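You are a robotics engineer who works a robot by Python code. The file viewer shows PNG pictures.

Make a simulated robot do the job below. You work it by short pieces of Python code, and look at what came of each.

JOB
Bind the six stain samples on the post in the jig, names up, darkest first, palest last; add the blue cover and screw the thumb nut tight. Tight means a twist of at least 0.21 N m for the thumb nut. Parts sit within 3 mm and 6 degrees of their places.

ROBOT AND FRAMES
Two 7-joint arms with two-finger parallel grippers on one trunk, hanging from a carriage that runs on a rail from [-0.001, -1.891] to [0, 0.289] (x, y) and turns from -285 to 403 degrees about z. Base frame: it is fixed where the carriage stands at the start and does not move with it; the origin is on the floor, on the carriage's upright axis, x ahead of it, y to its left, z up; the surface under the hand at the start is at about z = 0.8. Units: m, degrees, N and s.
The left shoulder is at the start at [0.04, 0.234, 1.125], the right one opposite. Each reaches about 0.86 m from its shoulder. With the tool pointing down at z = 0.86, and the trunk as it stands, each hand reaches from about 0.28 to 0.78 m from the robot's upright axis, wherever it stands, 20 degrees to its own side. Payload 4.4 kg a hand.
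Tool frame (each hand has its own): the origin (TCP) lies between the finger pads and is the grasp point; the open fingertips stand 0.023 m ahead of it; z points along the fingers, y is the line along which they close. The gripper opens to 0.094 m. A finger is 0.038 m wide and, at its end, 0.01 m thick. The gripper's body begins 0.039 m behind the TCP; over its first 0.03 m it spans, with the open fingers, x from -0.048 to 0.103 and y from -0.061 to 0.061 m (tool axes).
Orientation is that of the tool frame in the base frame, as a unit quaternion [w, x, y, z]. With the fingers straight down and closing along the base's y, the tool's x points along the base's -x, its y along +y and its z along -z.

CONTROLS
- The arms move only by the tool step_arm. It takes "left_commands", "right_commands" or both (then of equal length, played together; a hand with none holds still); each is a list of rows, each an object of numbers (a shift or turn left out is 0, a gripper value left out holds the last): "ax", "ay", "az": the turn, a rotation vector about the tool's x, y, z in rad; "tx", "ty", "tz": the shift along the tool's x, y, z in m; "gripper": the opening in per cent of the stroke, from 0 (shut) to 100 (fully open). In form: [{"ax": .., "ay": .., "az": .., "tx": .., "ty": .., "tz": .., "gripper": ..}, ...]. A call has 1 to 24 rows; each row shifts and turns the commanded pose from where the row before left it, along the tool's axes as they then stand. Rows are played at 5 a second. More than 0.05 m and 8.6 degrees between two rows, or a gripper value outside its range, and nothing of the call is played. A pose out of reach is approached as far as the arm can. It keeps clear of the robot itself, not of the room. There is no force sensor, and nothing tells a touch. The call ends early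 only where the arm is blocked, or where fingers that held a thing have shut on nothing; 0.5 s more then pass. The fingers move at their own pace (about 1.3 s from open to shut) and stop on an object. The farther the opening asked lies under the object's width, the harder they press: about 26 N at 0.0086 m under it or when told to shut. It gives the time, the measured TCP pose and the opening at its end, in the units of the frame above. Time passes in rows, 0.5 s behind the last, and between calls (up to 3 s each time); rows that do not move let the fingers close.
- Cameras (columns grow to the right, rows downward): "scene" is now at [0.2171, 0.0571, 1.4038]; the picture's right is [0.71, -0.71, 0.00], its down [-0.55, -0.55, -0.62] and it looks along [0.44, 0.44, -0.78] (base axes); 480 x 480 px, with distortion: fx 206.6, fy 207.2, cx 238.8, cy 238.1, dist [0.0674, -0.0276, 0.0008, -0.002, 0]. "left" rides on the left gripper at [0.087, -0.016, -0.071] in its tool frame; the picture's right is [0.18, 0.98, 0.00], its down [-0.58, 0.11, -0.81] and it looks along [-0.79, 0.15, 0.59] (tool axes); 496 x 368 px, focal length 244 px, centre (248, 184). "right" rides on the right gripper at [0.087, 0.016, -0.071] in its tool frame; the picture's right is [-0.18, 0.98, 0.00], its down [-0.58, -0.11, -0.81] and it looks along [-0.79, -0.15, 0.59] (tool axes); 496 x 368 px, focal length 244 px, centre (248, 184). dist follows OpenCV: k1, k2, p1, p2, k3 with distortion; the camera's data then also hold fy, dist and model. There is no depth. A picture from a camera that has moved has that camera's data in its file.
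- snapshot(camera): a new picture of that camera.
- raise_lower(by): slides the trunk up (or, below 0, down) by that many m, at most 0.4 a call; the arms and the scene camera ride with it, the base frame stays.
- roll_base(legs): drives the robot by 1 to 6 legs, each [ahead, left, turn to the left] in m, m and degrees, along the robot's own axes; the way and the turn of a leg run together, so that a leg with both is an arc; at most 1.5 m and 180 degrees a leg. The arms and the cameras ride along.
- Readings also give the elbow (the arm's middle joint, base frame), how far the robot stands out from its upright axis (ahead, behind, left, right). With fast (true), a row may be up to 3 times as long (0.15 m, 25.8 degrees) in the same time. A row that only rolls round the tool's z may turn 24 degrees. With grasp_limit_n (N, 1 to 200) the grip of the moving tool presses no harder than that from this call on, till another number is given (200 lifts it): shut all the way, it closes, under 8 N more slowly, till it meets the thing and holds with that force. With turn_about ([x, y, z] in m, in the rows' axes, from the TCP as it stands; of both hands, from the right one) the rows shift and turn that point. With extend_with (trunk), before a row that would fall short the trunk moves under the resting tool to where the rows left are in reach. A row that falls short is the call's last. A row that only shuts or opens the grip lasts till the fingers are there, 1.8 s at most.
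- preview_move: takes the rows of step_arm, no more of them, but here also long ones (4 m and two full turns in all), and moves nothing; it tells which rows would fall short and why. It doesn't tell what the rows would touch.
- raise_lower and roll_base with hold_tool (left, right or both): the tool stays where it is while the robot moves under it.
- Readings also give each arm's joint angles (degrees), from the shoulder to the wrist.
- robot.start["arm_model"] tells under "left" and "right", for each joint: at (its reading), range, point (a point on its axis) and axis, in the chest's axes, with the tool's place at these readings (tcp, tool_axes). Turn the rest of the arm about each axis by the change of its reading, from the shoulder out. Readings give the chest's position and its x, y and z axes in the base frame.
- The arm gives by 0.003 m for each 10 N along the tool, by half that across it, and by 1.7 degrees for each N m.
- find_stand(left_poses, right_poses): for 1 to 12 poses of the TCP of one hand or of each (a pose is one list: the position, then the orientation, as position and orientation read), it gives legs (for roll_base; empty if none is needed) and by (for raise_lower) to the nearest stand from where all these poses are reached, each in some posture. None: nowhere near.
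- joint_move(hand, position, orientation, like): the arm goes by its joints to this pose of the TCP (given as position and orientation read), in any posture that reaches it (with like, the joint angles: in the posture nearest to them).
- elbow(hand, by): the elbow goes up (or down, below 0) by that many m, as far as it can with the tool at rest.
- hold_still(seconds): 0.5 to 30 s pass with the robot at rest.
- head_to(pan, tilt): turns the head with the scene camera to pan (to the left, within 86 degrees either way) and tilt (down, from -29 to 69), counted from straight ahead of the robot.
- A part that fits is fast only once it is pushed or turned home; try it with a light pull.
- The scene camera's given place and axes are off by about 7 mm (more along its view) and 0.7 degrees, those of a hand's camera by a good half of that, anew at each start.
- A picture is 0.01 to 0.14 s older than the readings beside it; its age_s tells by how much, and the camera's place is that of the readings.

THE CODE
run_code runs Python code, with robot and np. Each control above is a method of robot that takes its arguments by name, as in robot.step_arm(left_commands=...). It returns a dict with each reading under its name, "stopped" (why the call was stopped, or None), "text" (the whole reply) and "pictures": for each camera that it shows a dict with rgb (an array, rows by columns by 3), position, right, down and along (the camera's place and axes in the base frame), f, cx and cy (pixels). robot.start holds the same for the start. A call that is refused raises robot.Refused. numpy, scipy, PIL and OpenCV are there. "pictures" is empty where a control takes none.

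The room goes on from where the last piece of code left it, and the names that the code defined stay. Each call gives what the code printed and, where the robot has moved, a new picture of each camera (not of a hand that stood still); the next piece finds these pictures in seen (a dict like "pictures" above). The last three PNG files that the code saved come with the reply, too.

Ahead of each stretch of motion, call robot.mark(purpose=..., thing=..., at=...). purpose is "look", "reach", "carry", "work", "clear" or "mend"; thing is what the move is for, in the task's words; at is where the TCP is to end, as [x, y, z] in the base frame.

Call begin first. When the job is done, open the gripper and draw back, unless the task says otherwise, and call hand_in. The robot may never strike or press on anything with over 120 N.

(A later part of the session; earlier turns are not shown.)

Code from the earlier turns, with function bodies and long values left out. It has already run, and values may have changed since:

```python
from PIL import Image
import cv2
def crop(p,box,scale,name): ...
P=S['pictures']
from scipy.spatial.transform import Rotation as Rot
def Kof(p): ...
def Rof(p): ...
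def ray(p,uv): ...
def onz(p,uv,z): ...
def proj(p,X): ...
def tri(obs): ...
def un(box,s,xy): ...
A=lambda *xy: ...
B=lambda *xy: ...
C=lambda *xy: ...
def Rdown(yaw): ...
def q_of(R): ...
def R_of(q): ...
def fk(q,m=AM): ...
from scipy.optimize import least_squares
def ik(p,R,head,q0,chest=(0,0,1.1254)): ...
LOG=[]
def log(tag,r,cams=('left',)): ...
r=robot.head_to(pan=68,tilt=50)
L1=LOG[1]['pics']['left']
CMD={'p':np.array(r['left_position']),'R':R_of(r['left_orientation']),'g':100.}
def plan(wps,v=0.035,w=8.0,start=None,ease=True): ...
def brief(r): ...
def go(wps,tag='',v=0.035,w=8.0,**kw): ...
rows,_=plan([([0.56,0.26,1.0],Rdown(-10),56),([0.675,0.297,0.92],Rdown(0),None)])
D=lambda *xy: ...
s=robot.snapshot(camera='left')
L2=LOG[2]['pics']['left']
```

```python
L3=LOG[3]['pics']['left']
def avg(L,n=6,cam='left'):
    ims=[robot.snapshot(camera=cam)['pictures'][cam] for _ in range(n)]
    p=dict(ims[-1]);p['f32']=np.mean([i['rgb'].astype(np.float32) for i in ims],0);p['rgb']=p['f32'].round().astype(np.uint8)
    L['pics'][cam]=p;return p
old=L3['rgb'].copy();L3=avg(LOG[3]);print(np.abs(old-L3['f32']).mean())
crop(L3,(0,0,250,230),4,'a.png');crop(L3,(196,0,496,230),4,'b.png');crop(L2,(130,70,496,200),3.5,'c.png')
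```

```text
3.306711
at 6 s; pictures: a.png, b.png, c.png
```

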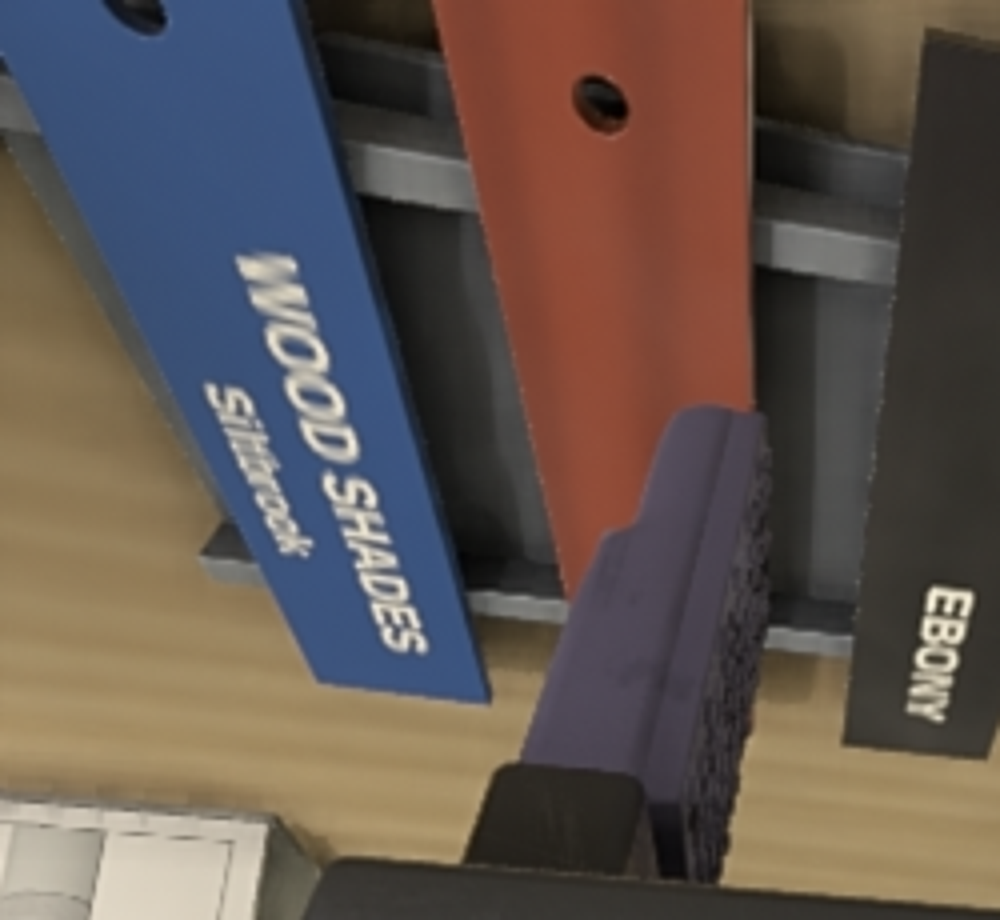

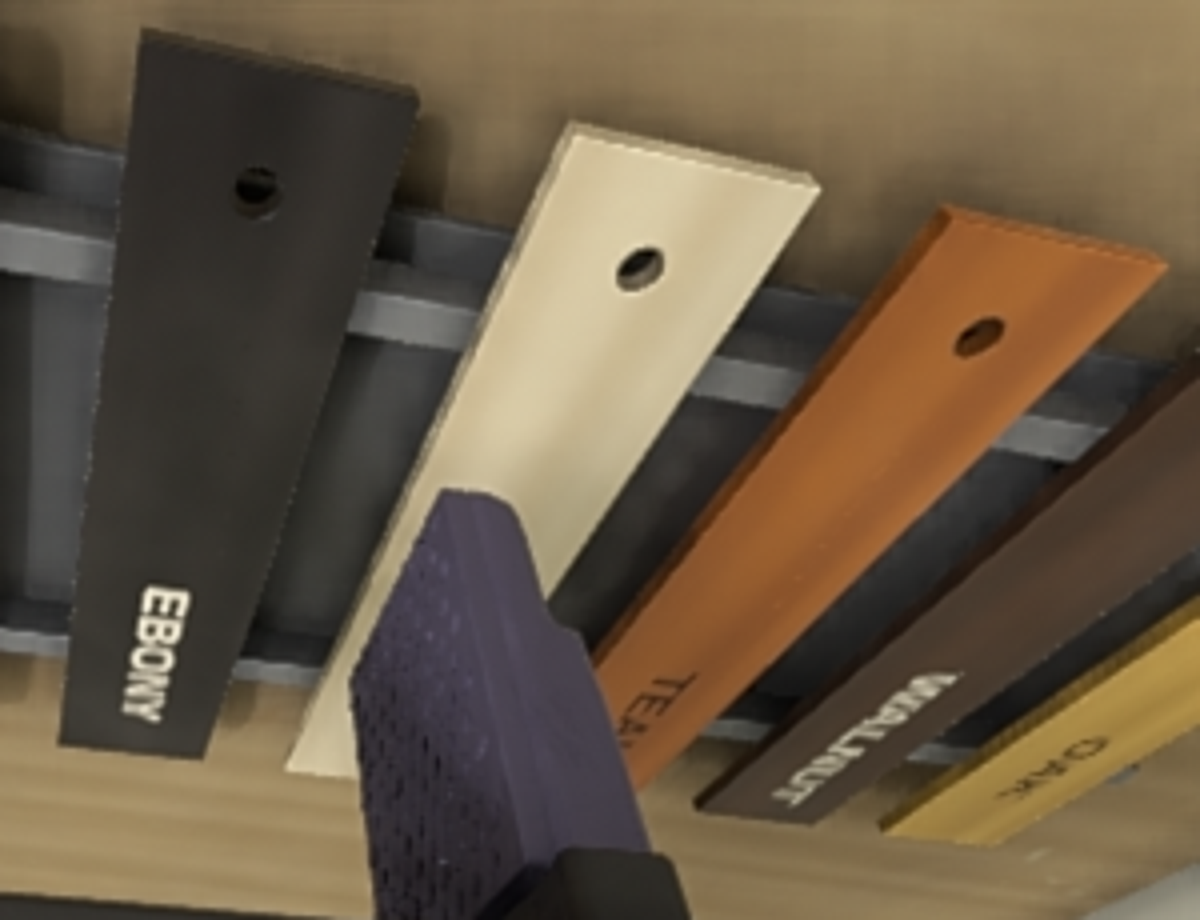

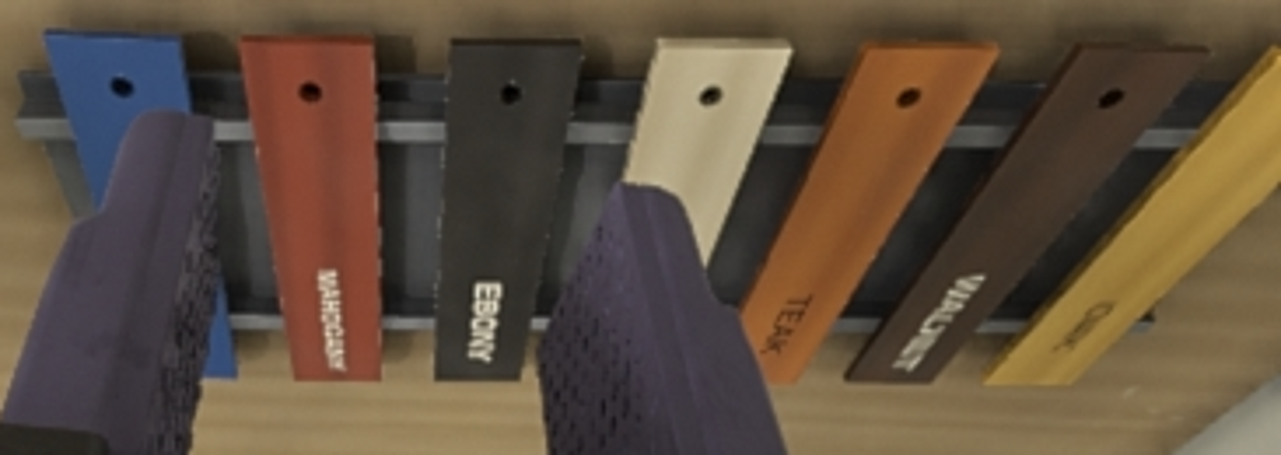

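```python
# nominal mount from pictures
def toolpose(L):
    r=L['r'];return np.array(r['left_position']),R_of(r['left_orientation'])
Ms=[];ts=[]
for L in LOG:
    p,R=toolpose(L);c=L['pics']['left'];Ms.append(R.T@Rof(c));ts.append(R.T@(c['position']-p))
M0=Rot.from_matrix(Ms).mean().as_matrix();t0=np.mean(ts,0);print(np.array(ts),M0)
def toolpose(L):
    c=L['pics']['left'];R=Rof(c)@M0.T;return np.array(L['r']['left_position']),R
names=['blue','mahog','ebony','maple','teak','walnut','oak']
OBS=[]  # (view, key, uv, sigma)
def add(view,box,s,d,sig=0.5):
    for k,xy in d.items(): OBS.append((view,k,np.array(un(box,s,xy)),sig))
add(0,(80,30),4,{'ebony.h':(419,544),'maple.h':(549,558),'teak.h':(674,573),'walnut.h':(797,588),'oak.h':(909,602),
 'mahog.f+':(346,692),'ebony.f-':(389,697),'ebony.f+':(454,702),'maple.f-':(496,709),'maple.f+':(560,713),'teak.f-':(600,716),'teak.f+':(660,721),'walnut.f-':(696,725),'walnut.f+':(755,730),'oak.f-':(793,735),'oak.f+':(851,740),
 'nut':(194,246),'pinF':(408,406),'bl2':(366,312)})
add(1,(236,0),4,{'blue.h':(133,486),'mahog.h':(284,459),'ebony.h':(457,425),'maple.h':(641,388),'teak.h':(837,349),'blue.f-':(133,714),'blue.f+':(207,707),'mahog.f-':(261,697),'maple.f+':(611,648),'teak.f-':(666,636),'teak.f+':(760,625),'walnut.f-':(814,611),'walnut.f+':(915,600),'oak.f-':(976,591),
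 'nut':(212,23),'pinF':(545,122),'bl2':(414,57)})
add(2,(130,70),3.5,{'blue.h':(121,87),'mahog.h':(310,92),'ebony.h':(511,94),'maple.h':(710,95),'teak.h':(908,96),'walnut.h':(1111,98),'blue.f+':(237,378),'mahog.f-':(295,380),'mahog.f+':(381,380),'ebony.f-':(435,380),'ebony.f+':(520,380),'teak.f+':(795,383),'walnut.f-':(845,381),'walnut.f+':(932,382),'oak.f-':(985,385),'oak.f+':(1071,385)})
add(3,(0,0),4,{'mahog.h':(601,104),'blue.f-':(317,682),'blue.f+':(490,703),'ebony.f-':(842,744),'ebony.f+':(988,760)})
add(3,(196,0),4,{'ebony.h':(258,193),'maple.h':(640,269),'teak.h':(979,336),'maple.f-':(286,771),'walnut.f-':(695,810),'walnut.f+':(812,825),'oak.f-':(882,833),'oak.f+':(992,846),'maple.n-':(574,136),'maple.n+':(822,188),'teak.n+':(1168,266),'teak.n-':(948,220),'maple.b-':(570,121),'maple.b+':(810,172),'teak.b-':(941,204),'teak.b+':(1156,250)})
PAR=dict(dr=(np.zeros(3),np.radians(0.4)),dt=(np.zeros(3),0.003),f=([243.5],1.0),z=([0.819],1),L=([0.17],1),W=([0.038],1),a=([0.017],1),T=([0.004],1),
 nut=([0.496,0.217,0.821],1),pinF=([0.5266,0.2949,0.8537],1),bl2=([0.5216,0.2722,0.81],1))
for i,n in enumerate(names): PAR[n]=([0.645,0.291+0.062*(i-2),0],1)
def cam_of(V,view):
    p,R=toolpose(LOG[view]);e=V.get('v%d'%view,np.zeros(6))
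    R=Rot.from_rotvec(e[3:]).as_matrix()@R;p=p+e[:3]
    Rc=R@Rot.from_rotvec(V['dr']).as_matrix()@M0
    return dict(position=p+R@(t0+V['dt']),right=Rc[:,0],down=Rc[:,1],along=Rc[:,2],R=Rc,f=V['f'][0],cx=CX,cy=CY,tp=p,tR=R)
CX,CY=247.5,183.5
def pj(c,X):
    q=(np.array(X)-c['position'])@c['R'];return q[...,:2]/q[...,2:]*c['f']+[c['cx'],c['cy']]
def point(V,k,c=None):
    if '.' not in k: return V[k]
    n,w=k.split('.');x,y,th=V[n];a=V['a'][0]
    s={'h':0,'f':V['L'][0]-a,'n':-a,'b':-a}[w[0]];t=0 if w=='h' else V['W'][0]/2*(1 if w[1]=='+' else -1)
    return np.array([x+s*np.cos(th)-t*np.sin(th),y+s*np.sin(th)+t*np.cos(th),V['z'][0]-(V['T'][0] if w[0]=='b' else 0)])
EXTRA=[]
def solve(show=True):
    global V
    views=sorted({o[0] for o in OBS})
    for v in views: PAR.setdefault('v%d'%v,(np.zeros(6),np.array([.0004]*3+[.0015]*3)))
    ks=list(PAR);x0=np.concatenate([np.array(PAR[k][0],float) for k in ks]);sg=np.concatenate([np.ones(len(PAR[k][0]))*PAR[k][1] for k in ks]);ix=np.cumsum([0]+[len(PAR[k][0]) for k in ks])
    unp=lambda x:{k:x[ix[i]:ix[i+1]] for i,k in enumerate(ks)}
    def f(x):
        V=unp(x);cs={v:cam_of(V,v) for v in views}
        return np.concatenate([(pj(cs[v],point(V,k,cs[v]))-uv)/s for v,k,uv,s in OBS]+[np.atleast_1d(e(V)) for e in EXTRA]+[(x-x0)/sg])
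    s=least_squares(f,x0,x_scale='jac',loss='soft_l1',f_scale=2);V=unp(s.x);SD=unp(np.sqrt(np.diag(np.linalg.inv(s.jac.T@s.jac))))
    res=s.fun[:2*len(OBS)].reshape(-1,2);print('rms',np.sqrt((res**2).mean()))
    for o,e in zip(OBS,res):
        if np.abs(e).max()>2: print('  out',o[:2],e)
    if show:
        for k in ks: print(k,V[k],'+-',SD[k])
    return SD
SD=solve()
```

```text
[[ 0.0857 -0.0156 -0.0704]
 [ 0.087  -0.0154 -0.0712]
 [ 0.0875 -0.0165 -0.0703]
 [ 0.0864 -0.0158 -0.0701]] [[ 0.1849 -0.5799 -0.7934]
 [ 0.9828  0.11    0.1486]
 [ 0.0011 -0.8072  0.5903]]
rms 0.5306314712285689
  out (3, 'teak.n-') [ 2.5145 -0.5718]
dr [-0.0034 -0.0023 -0.0041] +- [0.002  0.0021 0.0028]
dt [0.0022 0.0001 0.0001] +- [0.002  0.0019 0.003 ]
f [242.8192] +- [0.825]
z [0.8207] +- [0.0031]
L [0.1652] +- [0.0007]
W [0.0396] +- [0.0003]
a [0.0163] +- [0.0002]
T [0.0044] +- [0.0003]
nut [0.4952 0.2197 0.8209] +- [0.0022 0.0019 0.0036]
pinF [0.5256 0.2976 0.8542] +- [0.0023 0.002  0.0035]
bl2 [0.5209 0.2749 0.8102] +- [0.0022 0.002  0.0036]
blue [ 0.6435  0.1723 -0.0444] +- [0.0021 0.0021 0.0048]
mahog [ 0.6447  0.2312 -0.0004] +- [0.002 0.002 0.005]
ebony [0.6447 0.2945 0.0001] +- [0.0019 0.002  0.0039]
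maple [0.6446 0.3573 0.0032] +- [0.0019 0.0021 0.0041]
teak [0.6446 0.42   0.0063] +- [0.0019 0.0022 0.0045]
walnut [ 0.644   0.4848 -0.0117] +- [0.0021 0.0023 0.0054]
oak [0.6452 0.5466 0.0083] +- [0.0022 0.0026 0.0083]
v0 [-0.      0.      0.      0.0004 -0.0002  0.0006] +- [0.0004 0.0004 0.0004 0.0014 0.0013 0.0014]
v1 [ 0.0002  0.0002  0.0002  0.0014 -0.0014  0.0005] +- [0.0004 0.0004 0.0004 0.0014 0.0014 0.0012]
v2 [-0.0003 -0.0003 -0.0005 -0.0021  0.0012 -0.0009] +- [0.0004 0.0004 0.0004 0.0014 0.0014 0.0012]
v3 [ 0.0002  0.0001  0.0002  0.     -0.0001 -0.0001] +- [0.0004 0.0004 0.0004 0.0012 0.0013 0.0012]
at 6 s; pictures: none, as the robot has not moved
```

```python
def tile(items,name,cols=None):
    ims=[]
    for p,box,s,*g in items:
        a=p['rgb'] if isinstance(p,dict) else p
        if g: a=(255*(a/255.)**g[0]).astype(np.uint8)
        im=Image.fromarray(a).crop(box);ims.append(im.resize((int(im.width*s),int(im.height*s)),Image.BICUBIC))
    cols=cols or len(ims);w=max(i.width for i in ims);h=max(i.height for i in ims)
    o=Image.new('RGB',(w*cols,h*((len(ims)+cols-1)//cols)))
    for i,im in enumerate(ims): o.paste(im,(w*(i%cols),h*(i//cols)))
    o.save(name)
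L0=P['left']
tile([(L0,(60,80,160,230),6,.6),(L3,(105,80,205,230),6,.6)],'a.png')
tile([(L0,(305,110,405,250),6,.6),(L3,(270,110,370,250),6,.6)],'b.png')
```

```text
at 6 s; pictures: a.png, b.png
```

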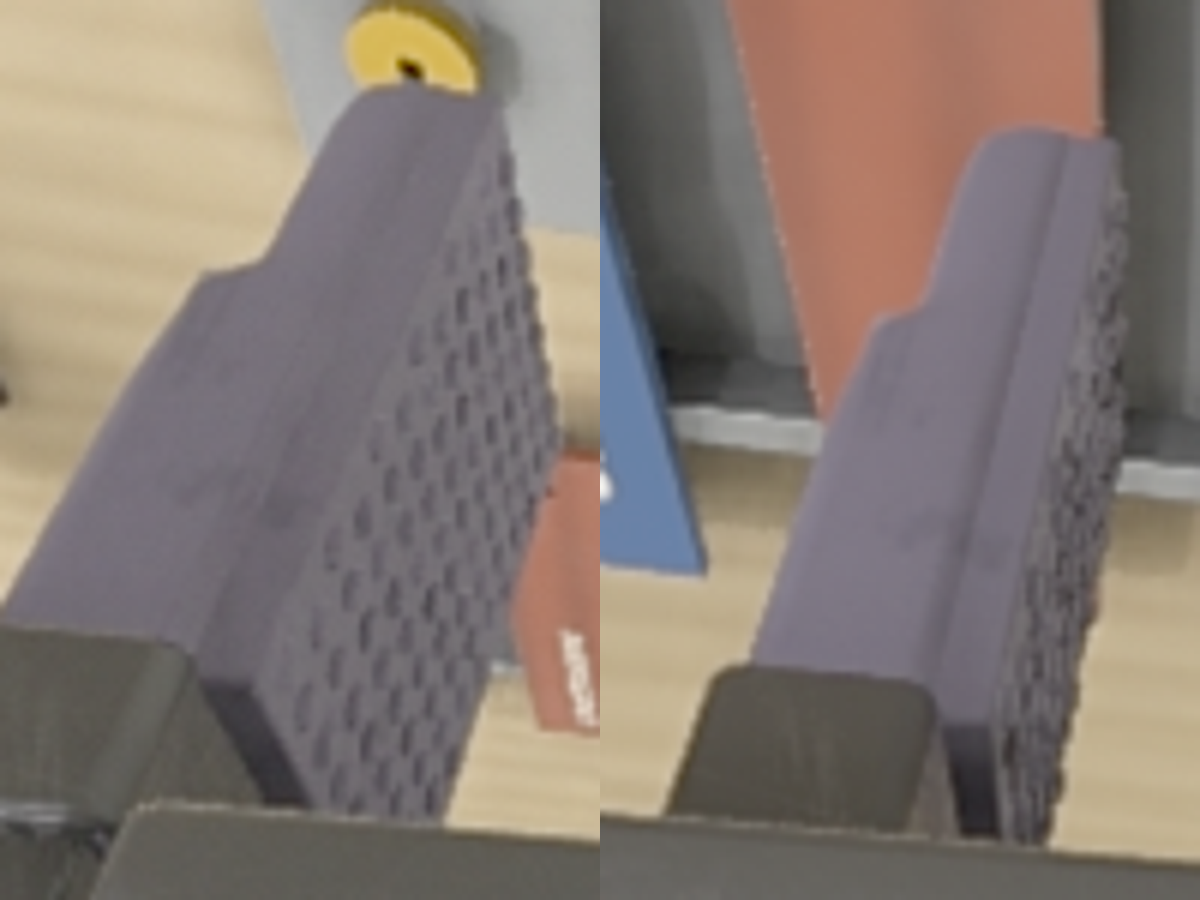

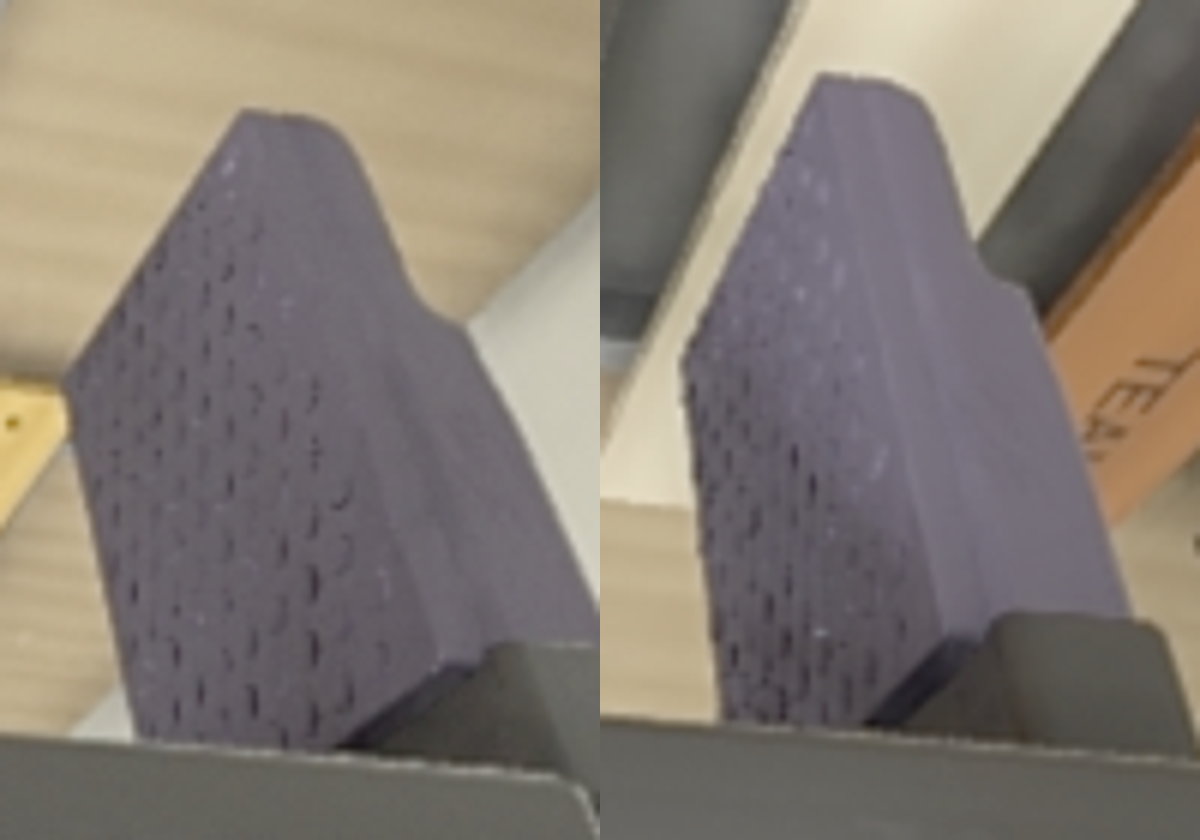

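```python
def camtool(V): return dict(position=t0+V['dt'],R=Rot.from_rotvec(V['dr']).as_matrix()@M0,f=V['f'][0],cx=CX,cy=CY)
FO=[] # key, side, width, uv
for k,s,w,box,xy in [('tip',-1,.0941,(60,80),(496,103)),('tip',-1,.0532,(105,80),(1114-600,141)),('tip',1,.0941,(305,110),(243,109)),('tip',1,.0532,(270,110),(820-600,73)),
  ('far',1,.0941,(305,110),(62,383)),('far',1,.0532,(270,110),(681-600,360)),('far',-1,.0941,(60,80),(560,440)),
  ('step',-1,.0941,(60,80),(204,272)),('step',-1,.0532,(105,80),(875-600,320)),('step',1,.0941,(305,110),(466,327)),('step',1,.0532,(270,110),(1028-600,290)),
  ('root',-1,.0941,(60,80),(250,684)),('root',-1,.0532,(105,80),(994-600,727)),('root',1,.0941,(305,110),(445,663)),('root',1,.0532,(270,110),(946-600,639))]:
    FO.append((k,s,w,np.array(un(box,6,xy))))
PAR.update(Ftip=([0.018,0,0.023],np.array([.003,.001,.0005])),Fstep=([0.018,0.014,0.0],1),Froot=([0.019,0,-0.022],1))
def fing(V):
    c=camtool(V);o=[]
    for k,s,w,uv in FO:
        X=V['Ftip']*[-1,1,1] if k=='far' else V['F'+k]
        o.append((pj(c,[X[0],s*(w/2+X[1]),X[2]])-uv)/(0.9 if k=='far' else 0.5))
    return np.concatenate(o)
EXTRA[:]=[fing]
def toolpose(L):
    c=L['pics']['left'];R=Rof(c)@M0.T;R=Rot.from_matrix([R,R_of(L['r']['left_orientation'])]).mean().as_matrix()
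    return (np.array(L['r']['left_position'])+c['position']-R@t0)/2,R
SD=solve();print(fing(V).reshape(-1,2).T)
```

```text
rms 0.533934464471637
  out (3, 'teak.n-') [ 2.5626 -0.6492]
dr [-0.0035 -0.0014 -0.0029] +- [0.0014 0.002  0.0016]
dt [0.0026 0.0007 0.0001] +- [0.0008 0.0002 0.0009]
f [242.9427] +- [0.7185]
z [0.8205] +- [0.0012]
L [0.1651] +- [0.0007]
W [0.0396] +- [0.0002]
a [0.0163] +- [0.0002]
T [0.0044] +- [0.0003]
nut [0.4946 0.2206 0.8213] +- [0.0012 0.0006 0.0022]
pinF [0.5252 0.2984 0.8545] +- [0.0012 0.0006 0.0019]
bl2 [0.5203 0.2757 0.8106] +- [0.0013 0.0006 0.0022]
blue [ 0.6428  0.1728 -0.0448] +- [0.001  0.0007 0.0043]
mahog [ 0.6442  0.2318 -0.0018] +- [0.0009 0.0005 0.0043]
ebony [ 0.6444  0.2951 -0.0013] +- [0.0009 0.0004 0.0032]
maple [0.6443 0.3579 0.0015] +- [0.0009 0.0005 0.0034]
teak [0.6444 0.4206 0.0042] +- [0.0009 0.0008 0.0038]
walnut [ 0.6439  0.4854 -0.0141] +- [0.001  0.0011 0.0049]
oak [0.6452 0.547  0.0072] +- [0.0012 0.0015 0.0081]
v0 [-0.0001  0.0001 -0.      0.0005  0.0003  0.0004] +- [0.0004 0.0004 0.0004 0.0014 0.0012 0.0013]
v1 [ 0.0001  0.0001  0.0001  0.0009 -0.0008  0.0006] +- [0.0004 0.0004 0.0004 0.0013 0.0012 0.0012]
v2 [-0.0001 -0.0002 -0.0004 -0.0019  0.0007 -0.0007] +- [0.0003 0.0003 0.0004 0.0014 0.0013 0.0012]
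v3 [ 0.0001  0.      0.0003  0.     -0.0005 -0.0001] +- [0.0004 0.0003 0.0004 0.0012 0.0013 0.0012]
Ftip [0.0184 0.001  0.023 ] +- [0.0003 0.0003 0.0005]
Fstep [0.019  0.0131 0.0009] +- [0.0007 0.0004 0.0009]
Froot [ 0.0196  0.0004 -0.0289] +- [0.0007 0.0003 0.0008]
[[ 0.6033 -0.0518  0.1976  0.1307  0.0172  0.087  -0.1087 -0.4452  0.0788  0.3221 -1.0711  0.4505 -0.4325  0.5031 -0.3026]
 [-1.1666  1.0696  0.1778  0.0277 -0.2216 -0.2953  0.447   0.0226 -0.5565 -0.2408  0.7406  0.8423 -0.4365  0.687  -1.196 ]]
at 6 s; pictures: none, as the robot has not moved
```

```python
for L in LOG[2:]: print((toolpose(L)[0]-L['cmd']['p'])*1000)
off=np.mean([toolpose(L)[0]-L['cmd']['p'] for L in LOG[2:]],0);CMD['p']=CMD['p']+off
for L in LOG[2:]: L['cmd']['p']=L['cmd']['p']+off
c0=cam_of(V,0);c3=cam_of(V,3)
print('guide',onz(c0,B(727,258)[1],0.812),onz(c0,B(833,272)[1],0.812),'post',onz(c0,B(752,330)[1],0.8105))
print('rail',onz(c3,un((0,0),4,(820,228)),0.8163),onz(c3,un((0,0),4,(820,276)),0.8163))
GS=0.045;ZG=0.8373
def grasp_pose(n):
    x,y,th=V[n];return np.array([x+GS*np.cos(th),y+GS*np.sin(th),ZG]),Rdown(np.degrees(th))
g,Rg=grasp_pose('ebony')
robot.mark(purpose='reach',thing='ebony stain sample',at=g.tolist())
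L=go([(g+[0,0,0.022],Rg,None,0.025),(g,Rg,None,0.012)],'ebony_open');avg(L);
```

```text
[0.8151 0.9586 1.2905]
[1.1559 0.4173 1.4364]
guide [0.4705 0.4069 0.812 ] [0.4688 0.4468 0.812 ] post [0.5007 0.4243 0.8105]
rail [0.658  0.2624 0.8163] [0.6659 0.2628 0.8163]
t 7.2 stop None pos [0.6899, 0.2939, 0.837] err mm [ 0.5 -1.2 -0.3] rot err [-0.   -0.11  0.08] grip 0.0532 
  q [-63.0, 121.3, 22.7, 80.4, 116.0, -51.2, 29.1] elbow [0.4452, 0.3982, 1.1921] chest [0.0002, 0.0001, 1.1252]
at 7 s; pictures: scene, left
```

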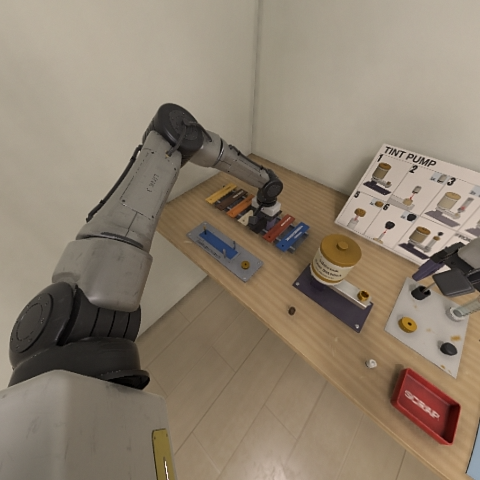

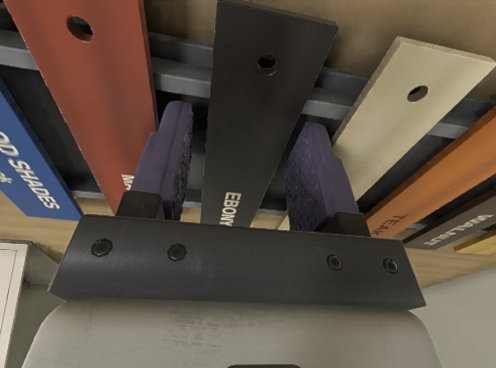

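```python
from scipy.ndimage import map_coordinates, gaussian_filter
def img_of(L,cam='left'):
    p=L['pics'][cam];return p.get('f32',p['rgb'].astype(np.float32))
def samp(im,uv): return np.stack([map_coordinates(im[...,c],[uv[...,1],uv[...,0]],order=3,mode='nearest') for c in range(3)],-1)
def edge_search(im,uv,nrm,rng=2.5):
    ts=np.arange(-rng-0.6,rng+0.61,0.1)
    pr=samp(im,uv[:,None]+ts[None,:,None]*nrm[:,None])
    g=np.linalg.norm(pr[:,12:]-pr[:,:-12],axis=2);tt=ts[6:-6]
    i=g.argmax(1);ok=(i>0)&(i<len(tt)-1)&(uv[:,0]>2)&(uv[:,0]<493)&(uv[:,1]>2)&(uv[:,1]<365)
    return uv+tt[i][:,None]*nrm,g.max(1)*ok
def fit_circle(im,c,X0,r0,rng=2.5,fixr=False,arc=(0,360),nrm_axis=None):
    """horizontal circle at height X0[2] in the frame of cam c"""
    an=np.radians(np.linspace(*arc,60,endpoint=False));e=np.c_[np.cos(an),np.sin(an),0*an];tg=np.c_[-np.sin(an),np.cos(an),0*an]
    x=np.array([X0[0],X0[1],r0]);pts=lambda x:np.r_[x[:2],X0[2]]+e*(r0 if fixr else x[2])
    for it in range(4):
        uv=pj(c,pts(x));t=pj(c,pts(x)+tg*1e-5)-uv;t/=np.linalg.norm(t,axis=1)[:,None];n=np.c_[t[:,1],-t[:,0]]
        m,g=edge_search(im,uv,n,rng if it<1 else min(rng,1.5 if it<2 else 1.0));w=(g>3)*1.
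        s=least_squares(lambda x:np.r_[((pj(c,pts(x))-m)*n).sum(1)*w,(x[2]-r0)*100],x,loss='cauchy',f_scale=.4,x_scale=1e-3);x=s.x
    return np.r_[x[:2],X0[2]],x[2],np.median(np.abs(s.fun[:-1][w>0])),w.mean()
def overlay(im,curves,box,s,name=None,gam=1.0):
    a=(255*(np.clip(im,0,255)/255.)**gam).astype(np.uint8)
    o=np.array(Image.fromarray(a).crop(box).resize((int((box[2]-box[0])*s),int((box[3]-box[1])*s)),Image.BICUBIC))
    cols=[(0,255,0),(255,0,255),(0,255,255),(255,255,0),(255,0,0)]
    for i,cu in enumerate(curves):
        for u in np.atleast_2d(cu):
            q=((u-box[:2]+.5)*s-.5)
            if np.all(np.abs(q)<1e4): cv2.circle(o,(int(round(q[0])),int(round(q[1]))),1,cols[i%5],-1)
    if name: Image.fromarray(o).save(name)
    return o
def circ(X,r,n=36):
    an=np.linspace(0,2*np.pi,n,endpoint=False);return np.array(X)+r*np.c_[np.cos(an),np.sin(an),0*an]
def line(a,b,n=30): return np.linspace(a,b,n)
OBS[:]=[o for o in OBS if o[:2]!=(3,'teak.n-')]
c4=cam_of(V,4);im=img_of(LOG[4]);cur=[]
for n,uv in (('mahog',(79.5,28)),('ebony',(267,64.5)),('maple',(417,93.5))):
    X,rr,e,f=fit_circle(im,c4,onz(c4,uv,V['z'][0]),0.0035);print(n,X,rr,e,f,V[n]);OBS.append((4,n+'.h',pj(c4,X),0.3));cur.append(pj(c4,circ(X,rr)))
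    k=[point(V,n+'.'+w) for w in ('n-','n+','f+','f-')]
    cur.append(pj(c4,np.vstack([line(k[i],k[(i+1)%4]) for i in range(4)])))
overlay(im,cur,(0,0,496,240),2.6,'a.png',.7)
tile([(LOG[4]['pics']['left'],(200,0,360,100),5,.5),(LOG[4]['pics']['left'],(370,20,496,120),5)],'b.png')
SD=solve()
```

```text
mahog [0.6441 0.232  0.8205] 0.003694791389508453 0.12885784159342753 0.9166666666666666 [ 0.6442  0.2318 -0.0018]
ebony [0.6443 0.2946 0.8205] 0.0036413019502482494 0.1962318118896678 0.95 [ 0.6444  0.2951 -0.0013]
maple [0.6444 0.3572 0.8205] 0.0036821856820450074 0.1015333249241428 1.0 [0.6443 0.3579 0.0015]
rms 0.4785289751209997
dr [-0.0032 -0.0006 -0.0026] +- [0.0013 0.0017 0.0015]
dt [0.0025 0.0008 0.    ] +- [0.0007 0.0002 0.0009]
f [243.1214] +- [0.6734]
z [0.8199] +- [0.001]
L [0.1653] +- [0.0006]
W [0.0396] +- [0.0002]
a [0.0165] +- [0.0002]
T [0.0045] +- [0.0003]
nut [0.4946 0.2205 0.821 ] +- [0.0012 0.0006 0.0022]
pinF [0.5252 0.2983 0.8543] +- [0.0012 0.0006 0.0019]
bl2 [0.5204 0.2757 0.8103] +- [0.0013 0.0006 0.0022]
blue [ 0.6431  0.1726 -0.045 ] +- [0.0009 0.0006 0.0042]
mahog [ 0.6444  0.2317 -0.0024] +- [0.0008 0.0004 0.0042]
ebony [ 0.6446  0.2949 -0.0008] +- [0.0008 0.0003 0.0029]
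maple [0.6447 0.358  0.0008] +- [0.0008 0.0004 0.0034]
teak [0.6447 0.4209 0.0011] +- [0.0008 0.0007 0.0038]
walnut [ 0.6443  0.4856 -0.0153] +- [0.001  0.001  0.0048]
oak [0.6456 0.5471 0.0069] +- [0.0011 0.0014 0.008 ]
v0 [-0.0001  0.0001 -0.      0.0006  0.0002  0.0005] +- [0.0004 0.0004 0.0004 0.0014 0.0012 0.0013]
v1 [ 0.0001  0.0001  0.0001  0.0009 -0.0008  0.0005] +- [0.0004 0.0004 0.0004 0.0013 0.0012 0.0011]
v2 [-0.0001 -0.0002 -0.0004 -0.002   0.0007 -0.0009] +- [0.0003 0.0003 0.0004 0.0014 0.0013 0.0012]
v3 [ 0.0002 -0.0001  0.      0.0001 -0.0004 -0.0001] +- [0.0003 0.0003 0.0003 0.0012 0.0013 0.0011]
Ftip [0.0184 0.001  0.023 ] +- [0.0003 0.0003 0.0005]
Fstep [0.0189 0.0131 0.0009] +- [0.0007 0.0004 0.0009]
Froot [ 0.0196  0.0004 -0.0289] +- [0.0007 0.0003 0.0008]
v4 [-0.0001  0.0001  0.0002 -0.0002  0.0001  0.0002] +- [0.0003 0.0003 0.0003 0.0014 0.0015 0.0013]
at 7 s; pictures: a.png, b.png
```

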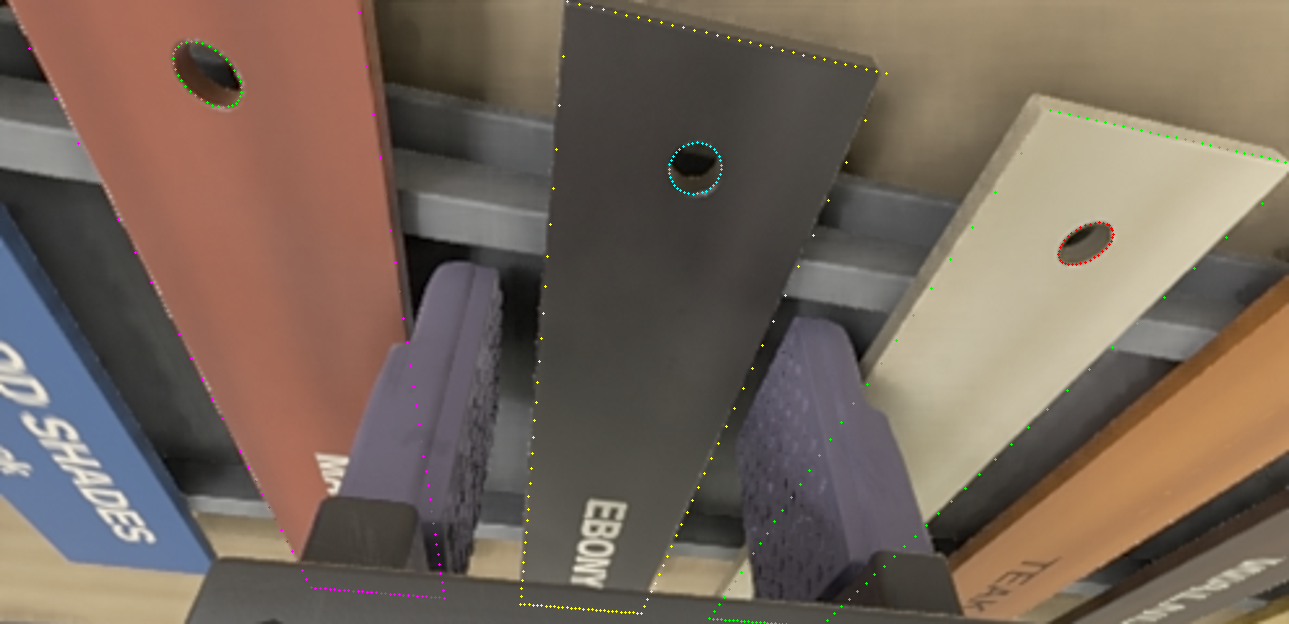

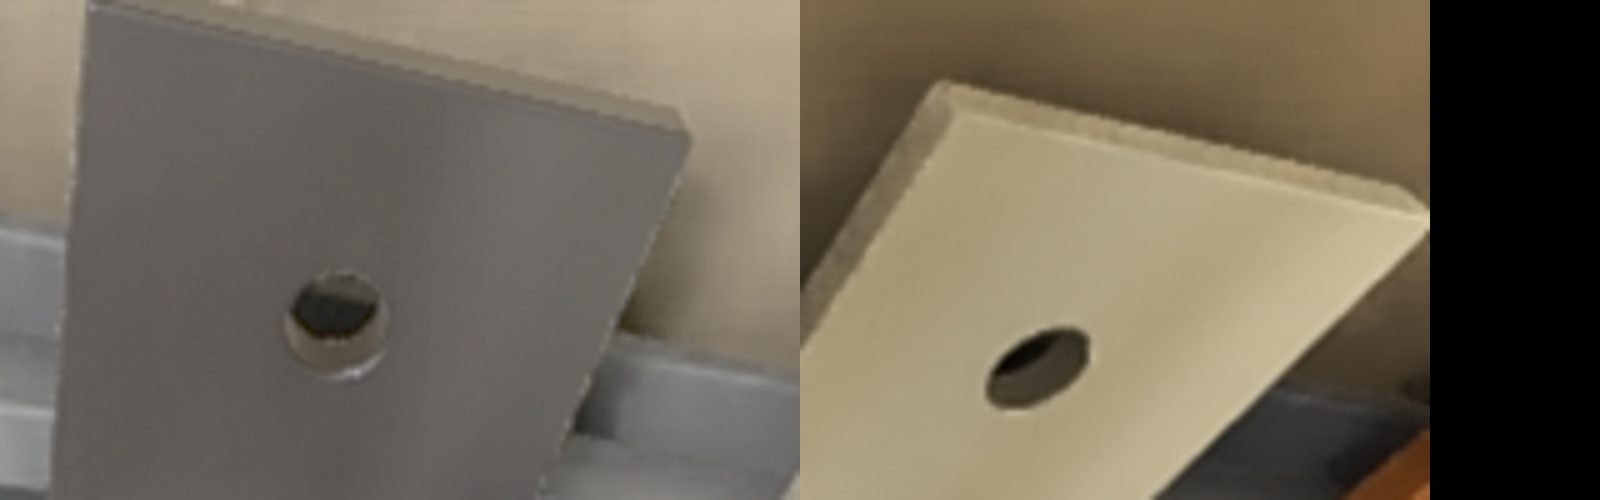

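```python
robot.mark(purpose='reach',thing='ebony stain sample',at=CMD['p'].tolist())
L=go([(CMD['p'],CMD['R'],30)],'ebony_closed');avg(L)
ct=camtool(V);print(fit_circle(img_of(L),ct,[0.045,0,0.0173],0.0037))
wps=[(CMD['p']+[0,0,0.02],CMD['R'],None,0.012),([0.675,0.31,0.885],Rdown(-8),None,0.02),([0.575,0.405,0.905],Rdown(-85),None)]
print(robot.preview_move(left_commands=plan(wps+[([0.5,0.38,0.9],Rdown(-90),None),([0.5,0.38,0.835],Rdown(-90),None)])[0])['text'])
```

```text
t 7.9 stop None pos [0.69, 0.2939, 0.8371] err mm [ 0.6 -1.2 -0.2] rot err [-0.   -0.11  0.08] grip 0.0389 
  q [-63.0, 121.2, 22.8, 80.4, 116.0, -51.3, 29.1] elbow [0.4452, 0.3982, 1.1921] chest [0.0002, 0.0002, 1.1252]
(array([ 0.0452, -0.    ,  0.0173]), np.float64(0.00368456791069873), np.float64(0.1934769829185595), np.float64(0.8333333333333334))
every row is in reach
at 8 s; pictures: scene, left
```

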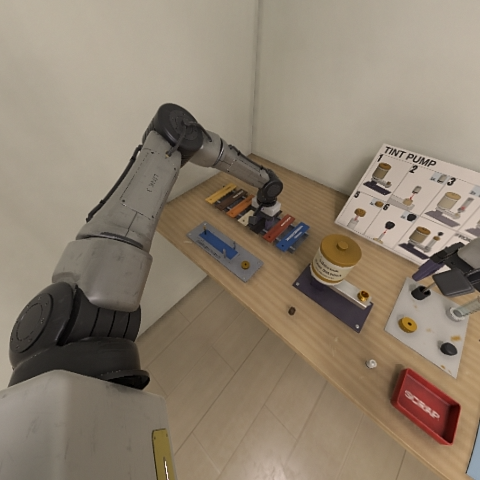

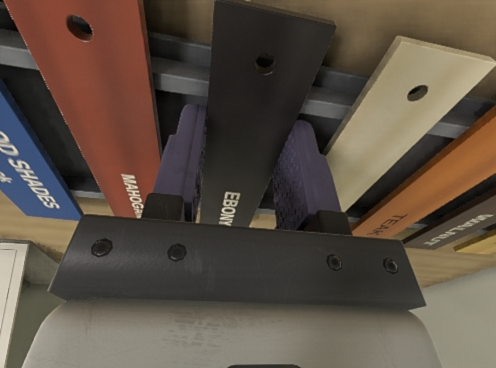

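```python
robot.mark(purpose='carry',thing='ebony stain sample',at=[0.5,0.379,0.833])
L=go(wps,'ebony_A');avg(L);
```

```text
t 11.3 stop None pos [0.574, 0.4044, 0.9048] err mm [-1.  -0.6 -0.2] rot err [-0.01  0.16  0.11] grip 0.0387 
  q [-25.6, 73.6, 31.1, 102.0, 76.4, -97.5, -56.5] elbow [0.2755, 0.5329, 1.0338] chest [0.0005, 0.0001, 1.1252]
at 11 s; pictures: scene, left
```

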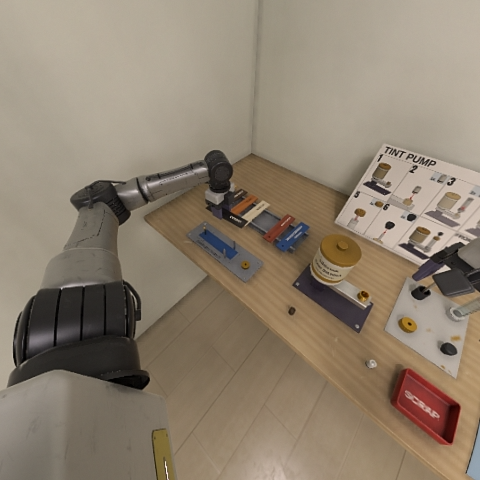

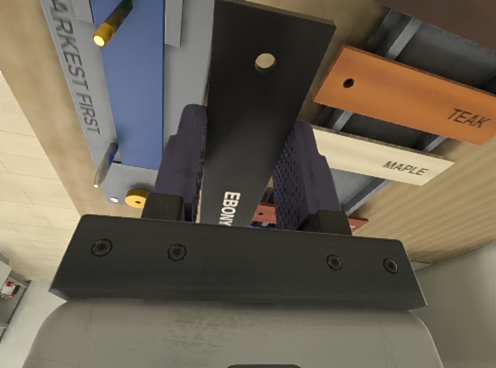

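```python
iA=len(LOG)-1;cA=cam_of(V,iA);c0=cam_of(V,0)
crop(LOG[iA]['pics']['left'],(60,0,220,220),5,'a.png')
tile([(LOG[iA]['pics']['left'],(85,0,145,60),10),(L0,(240,90,300,150),10)],'b.png')
print(iA,tri([(cA,(99,41)),(c0,B(760,405)[1])]))
X,rr,e,f=fit_circle(img_of(LOG[iA]),cA,onz(cA,(348.5,83),V['z'][0]),0.0037);print(X,rr,e,f,V['teak'])
OBS.append((iA,'teak.h',pj(cA,X),0.3))
print(fit_circle(img_of(LOG[iA]),ct,[0.045,0,0.0173],0.0037))
```

```text
6 (array([0.4993, 0.4243, 0.8556]), [array([-0.3, -0.6]), array([-0.1,  0.1])])
[0.6437 0.4209 0.8199] 0.0035255921603430506 0.10306228428840267 1.0 [0.6447 0.4209 0.0011]
(array([ 0.0454, -0.0001,  0.0173]), np.float64(0.0037119755827689995), np.float64(0.10257932802240888), np.float64(0.9833333333333333))
at 11 s; pictures: a.png, b.png
```

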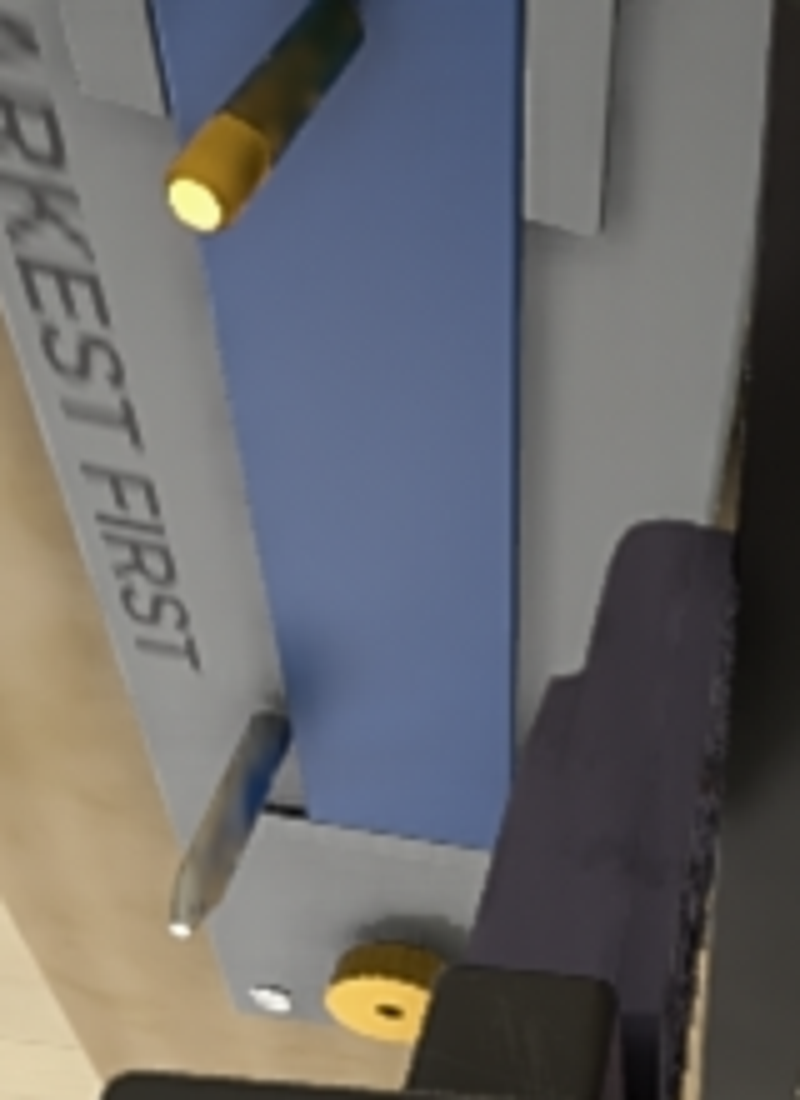

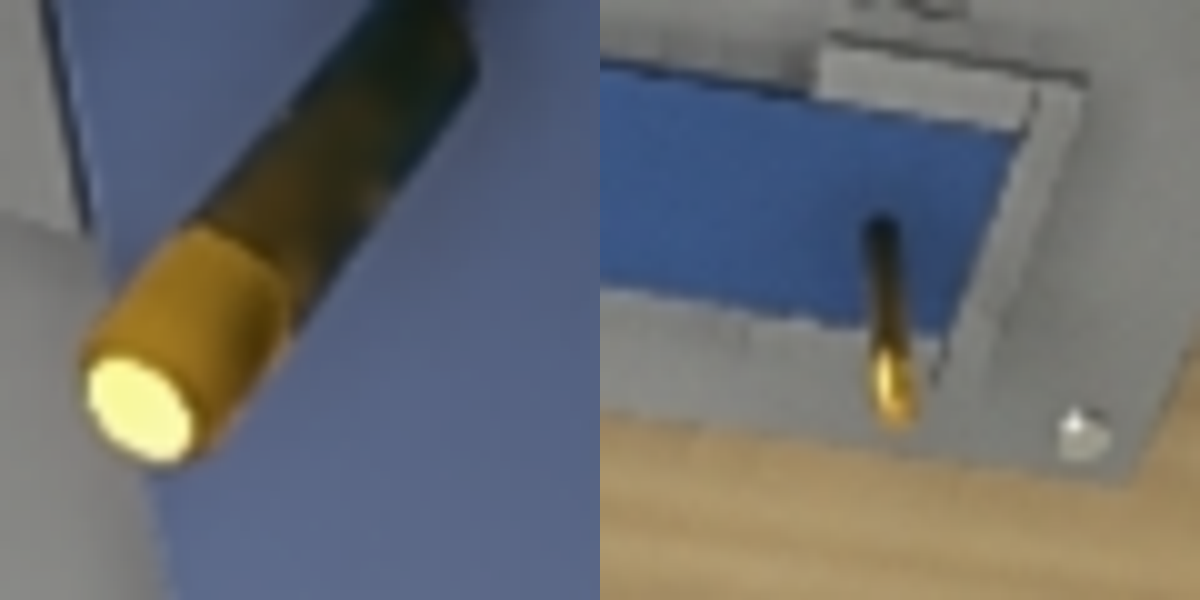

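```python
L=go([([0.528,0.382,0.888],Rdown(-90),None,0.02)],'ebony_B');avg(L);iB=len(LOG)-1
crop(L['pics']['left'],(120,0,300,230),5,'a.png')
```

```text
t 12.8 stop None pos [0.5278, 0.3821, 0.8867] err mm [-0.2  0.1 -1.3] rot err [ 0.24 -0.24 -0.  ] grip 0.0387 
  q [-30.5, 66.4, 36.2, 113.1, 72.3, -100.7, -56.8] elbow [0.2418, 0.5325, 0.9972] chest [0.0003, 0.0002, 1.1252]
at 13 s; pictures: scene, left, a.png
```

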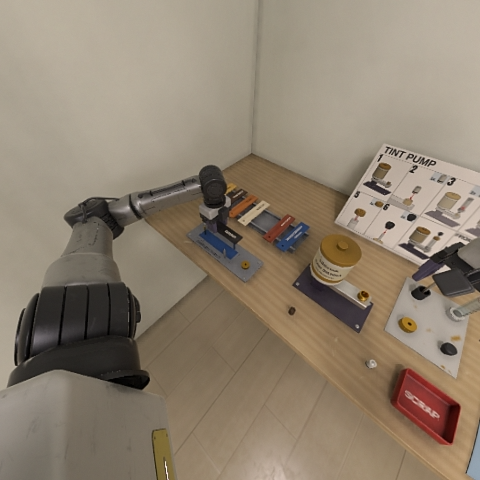

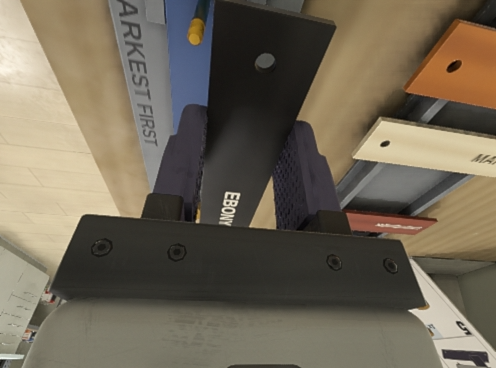

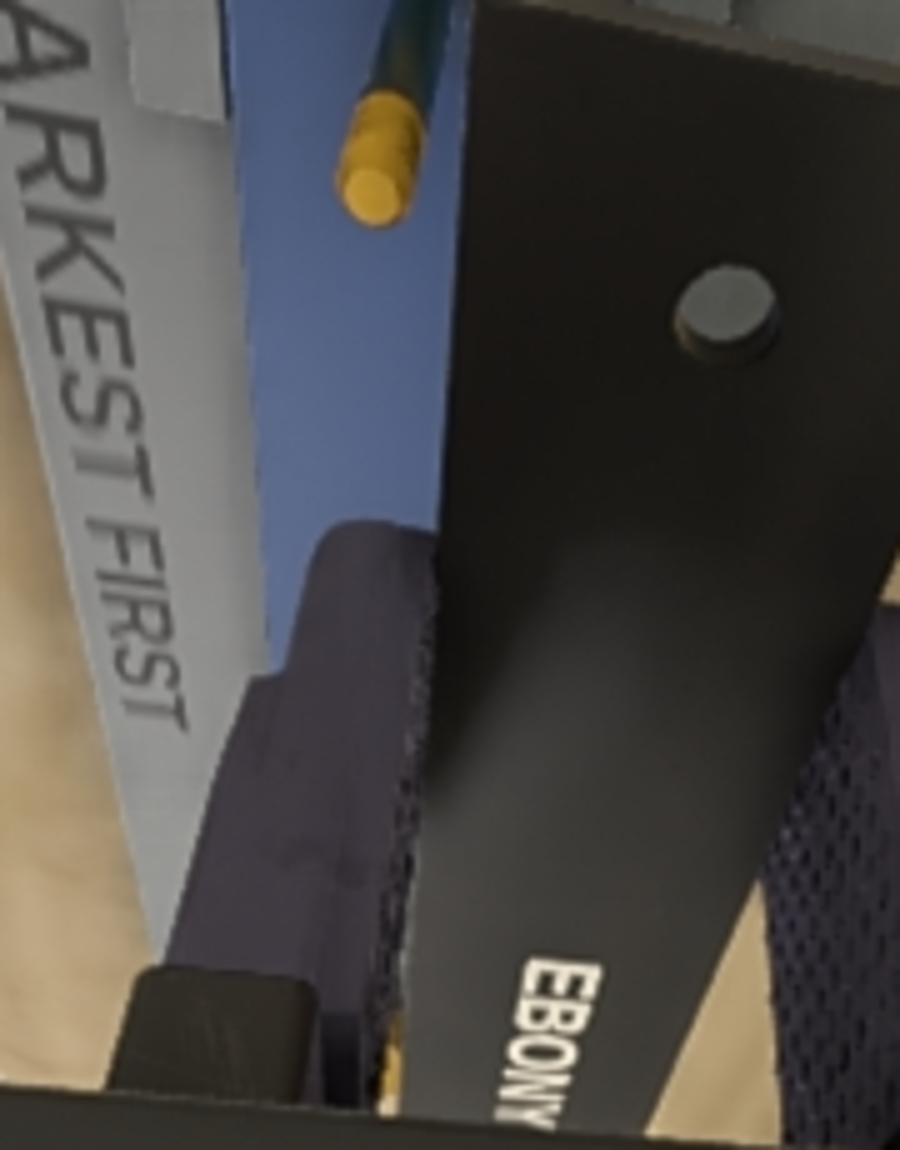

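```python
cB=cam_of(V,iB)
for i,c,uv in ((iA,cA,(98.7,40.5)),(iB,cB,(194.4,38.8))):
    X,rr,e,f=fit_circle(img_of(LOG[i]),c,onz(c,uv,0.8556),0.002,rng=0.9);print(X,rr,e,f,pj(c,X))
for n,uv in (('teak',(454,67)),('maple',(385,143.5))):
    X,rr,e,f=fit_circle(img_of(LOG[iB]),cB,onz(cB,uv,V['z'][0]),0.0037,rng=1.5);print(X,rr,e,f,V[n]);OBS.append((iB,n+'.h',pj(cB,X),0.3))
PAR.update(post=([0.4993,0.4243,0.8556],1),pinN=([0.476,0.298,0.8545],1),bl1=([0.48,0.276,0.81],1),gc=([0.47,0.407,0.81],1),Ttip=([0.47,0.31,0.806],1),bolt=([0.46,0.2,0.808],1))
add(iA,(60,0),5,{'post':(195,204)},0.25);add(iB,(120,0),5,{'post':(374,196)},0.25);add(0,(240,90),10,{'post':(898-600,415)})
add(iA,(60,0),5,{'pinN':(180,930),'bl1':(310,820),'nut':(390,1011),'gc':(76,92),'bolt':(270,998)})
add(iB,(120,0),5,{'gc':(133,105)})
add(0,(80,30),4,{'pinN':(404,296),'bl1':(360,218),'bolt':(105,123)});add(0,(240,90),10,{'gc':(826-600,43)})
SD=solve()
print((V['pinN']+V['pinF'])/2,(V['bl1']+V['bl2'])/2,V['post'])
cB=cam_of(V,iB);print('post in tool',cB['tR'].T@(V['post']-cB['tp']),cB['tp'])
ct=camtool(V);print(fit_circle(img_of(LOG[iA]),ct,[0.045,0,cam_of(V,4)['tp'][2]-V['z'][0]],0.0037))
```

```text
[0.4992 0.4242 0.8556] 0.0021522476295159493 0.09978681944736395 1.0 [98.5431 40.5097]
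[0.5006 0.4257 0.8556] 0.0020437707869105275 0.09578322746579052 1.0 [193.8944  38.9409]
[0.644  0.4222 0.8199] 0.00363910448037727 0.09789904910311129 1.0 [0.6447 0.4209 0.0011]
[0.6439 0.3594 0.8199] 0.0033814189620925074 0.09761668894040595 1.0 [0.6447 0.358  0.0008]
rms 0.4647696805776346
dr [-0.0043 -0.0001 -0.0034] +- [0.0012 0.0015 0.0014]
dt [0.0023 0.0006 0.0001] +- [0.0005 0.0002 0.0007]
f [242.886] +- [0.6111]
z [0.8197] +- [0.0007]
L [0.1654] +- [0.0006]
W [0.0397] +- [0.0002]
a [0.0165] +- [0.0002]
T [0.0045] +- [0.0003]
nut [0.4944 0.2208 0.8213] +- [0.0006 0.0005 0.001 ]
pinF [0.5253 0.2986 0.8539] +- [0.001  0.0006 0.0017]
bl2 [0.5204 0.2759 0.8099] +- [0.001  0.0006 0.002 ]
blue [ 0.643   0.1728 -0.0445] +- [0.0006 0.0006 0.0042]
mahog [ 0.6444  0.2318 -0.0012] +- [0.0004 0.0004 0.0041]
ebony [0.6446 0.2951 0.0001] +- [0.0004 0.0003 0.0029]
maple [0.6447 0.3583 0.0017] +- [0.0003 0.0003 0.0033]
teak [0.6446 0.4214 0.0017] +- [0.0004 0.0004 0.0037]
walnut [ 0.6443  0.4862 -0.0149] +- [0.0006 0.0008 0.0048]
oak [0.6456 0.5478 0.0081] +- [0.0008 0.0012 0.0079]
v0 [-0.0001  0.0001  0.      0.0008  0.0002  0.0001] +- [0.0004 0.0004 0.0004 0.0013 0.0012 0.0012]
v1 [ 0.      0.      0.0001  0.0005 -0.0006  0.0002] +- [0.0003 0.0003 0.0004 0.0012 0.0012 0.0011]
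v2 [-0.0001 -0.0003 -0.0004 -0.0021  0.0008 -0.0009] +- [0.0003 0.0003 0.0004 0.0014 0.0013 0.0011]
v3 [ 0.0001 -0.      0.      0.     -0.0003 -0.0001] +- [0.0003 0.0003 0.0003 0.0011 0.0013 0.0011]
Ftip [0.0184 0.001  0.023 ] +- [0.0002 0.0002 0.0005]
Fstep [0.019  0.0131 0.0008] +- [0.0006 0.0004 0.0008]
Froot [ 0.0195  0.0004 -0.0289] +- [0.0006 0.0003 0.0007]
v4 [-0.0002  0.0003  0.0001 -0.0003  0.0001  0.0003] +- [0.0003 0.0003 0.0003 0.0014 0.0015 0.0013]
post [0.5004 0.4248 0.8554] +- [0.0004 0.0005 0.0009]
pinN [0.4753 0.2989 0.8555] +- [0.0006 0.0007 0.0009]
bl1 [0.4801 0.2761 0.8108] +- [0.0006 0.0007 0.001 ]
gc [0.4701 0.409  0.8107] +- [0.0005 0.0005 0.001 ]
Ttip [0.47  0.31  0.806] +- [1. 1. 1.]
bolt [0.4612 0.197  0.8092] +- [0.0007 0.0008 0.0011]
v6 [ 0.0009  0.0003 -0.0004  0.0001 -0.0007  0.0001] +- [0.0004 0.0003 0.0004 0.0014 0.0014 0.0012]
v7 [-0.0003 -0.0006  0.0005 -0.0003 -0.0003  0.0005] +- [0.0003 0.0003 0.0003 0.0014 0.0014 0.0013]
[0.5003 0.2987 0.8547] [0.5002 0.276  0.8103] [0.5004 0.4248 0.8554]
post in tool [ 0.0425 -0.0272  0.0313] [0.5274 0.3821 0.8867]
(array([ 0.0452, -0.    ,  0.0175]), np.float64(0.0037220864892429303), np.float64(0.11124435526305554), np.float64(0.9833333333333333))
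at 13 s; pictures: none, as the robot has not moved
```

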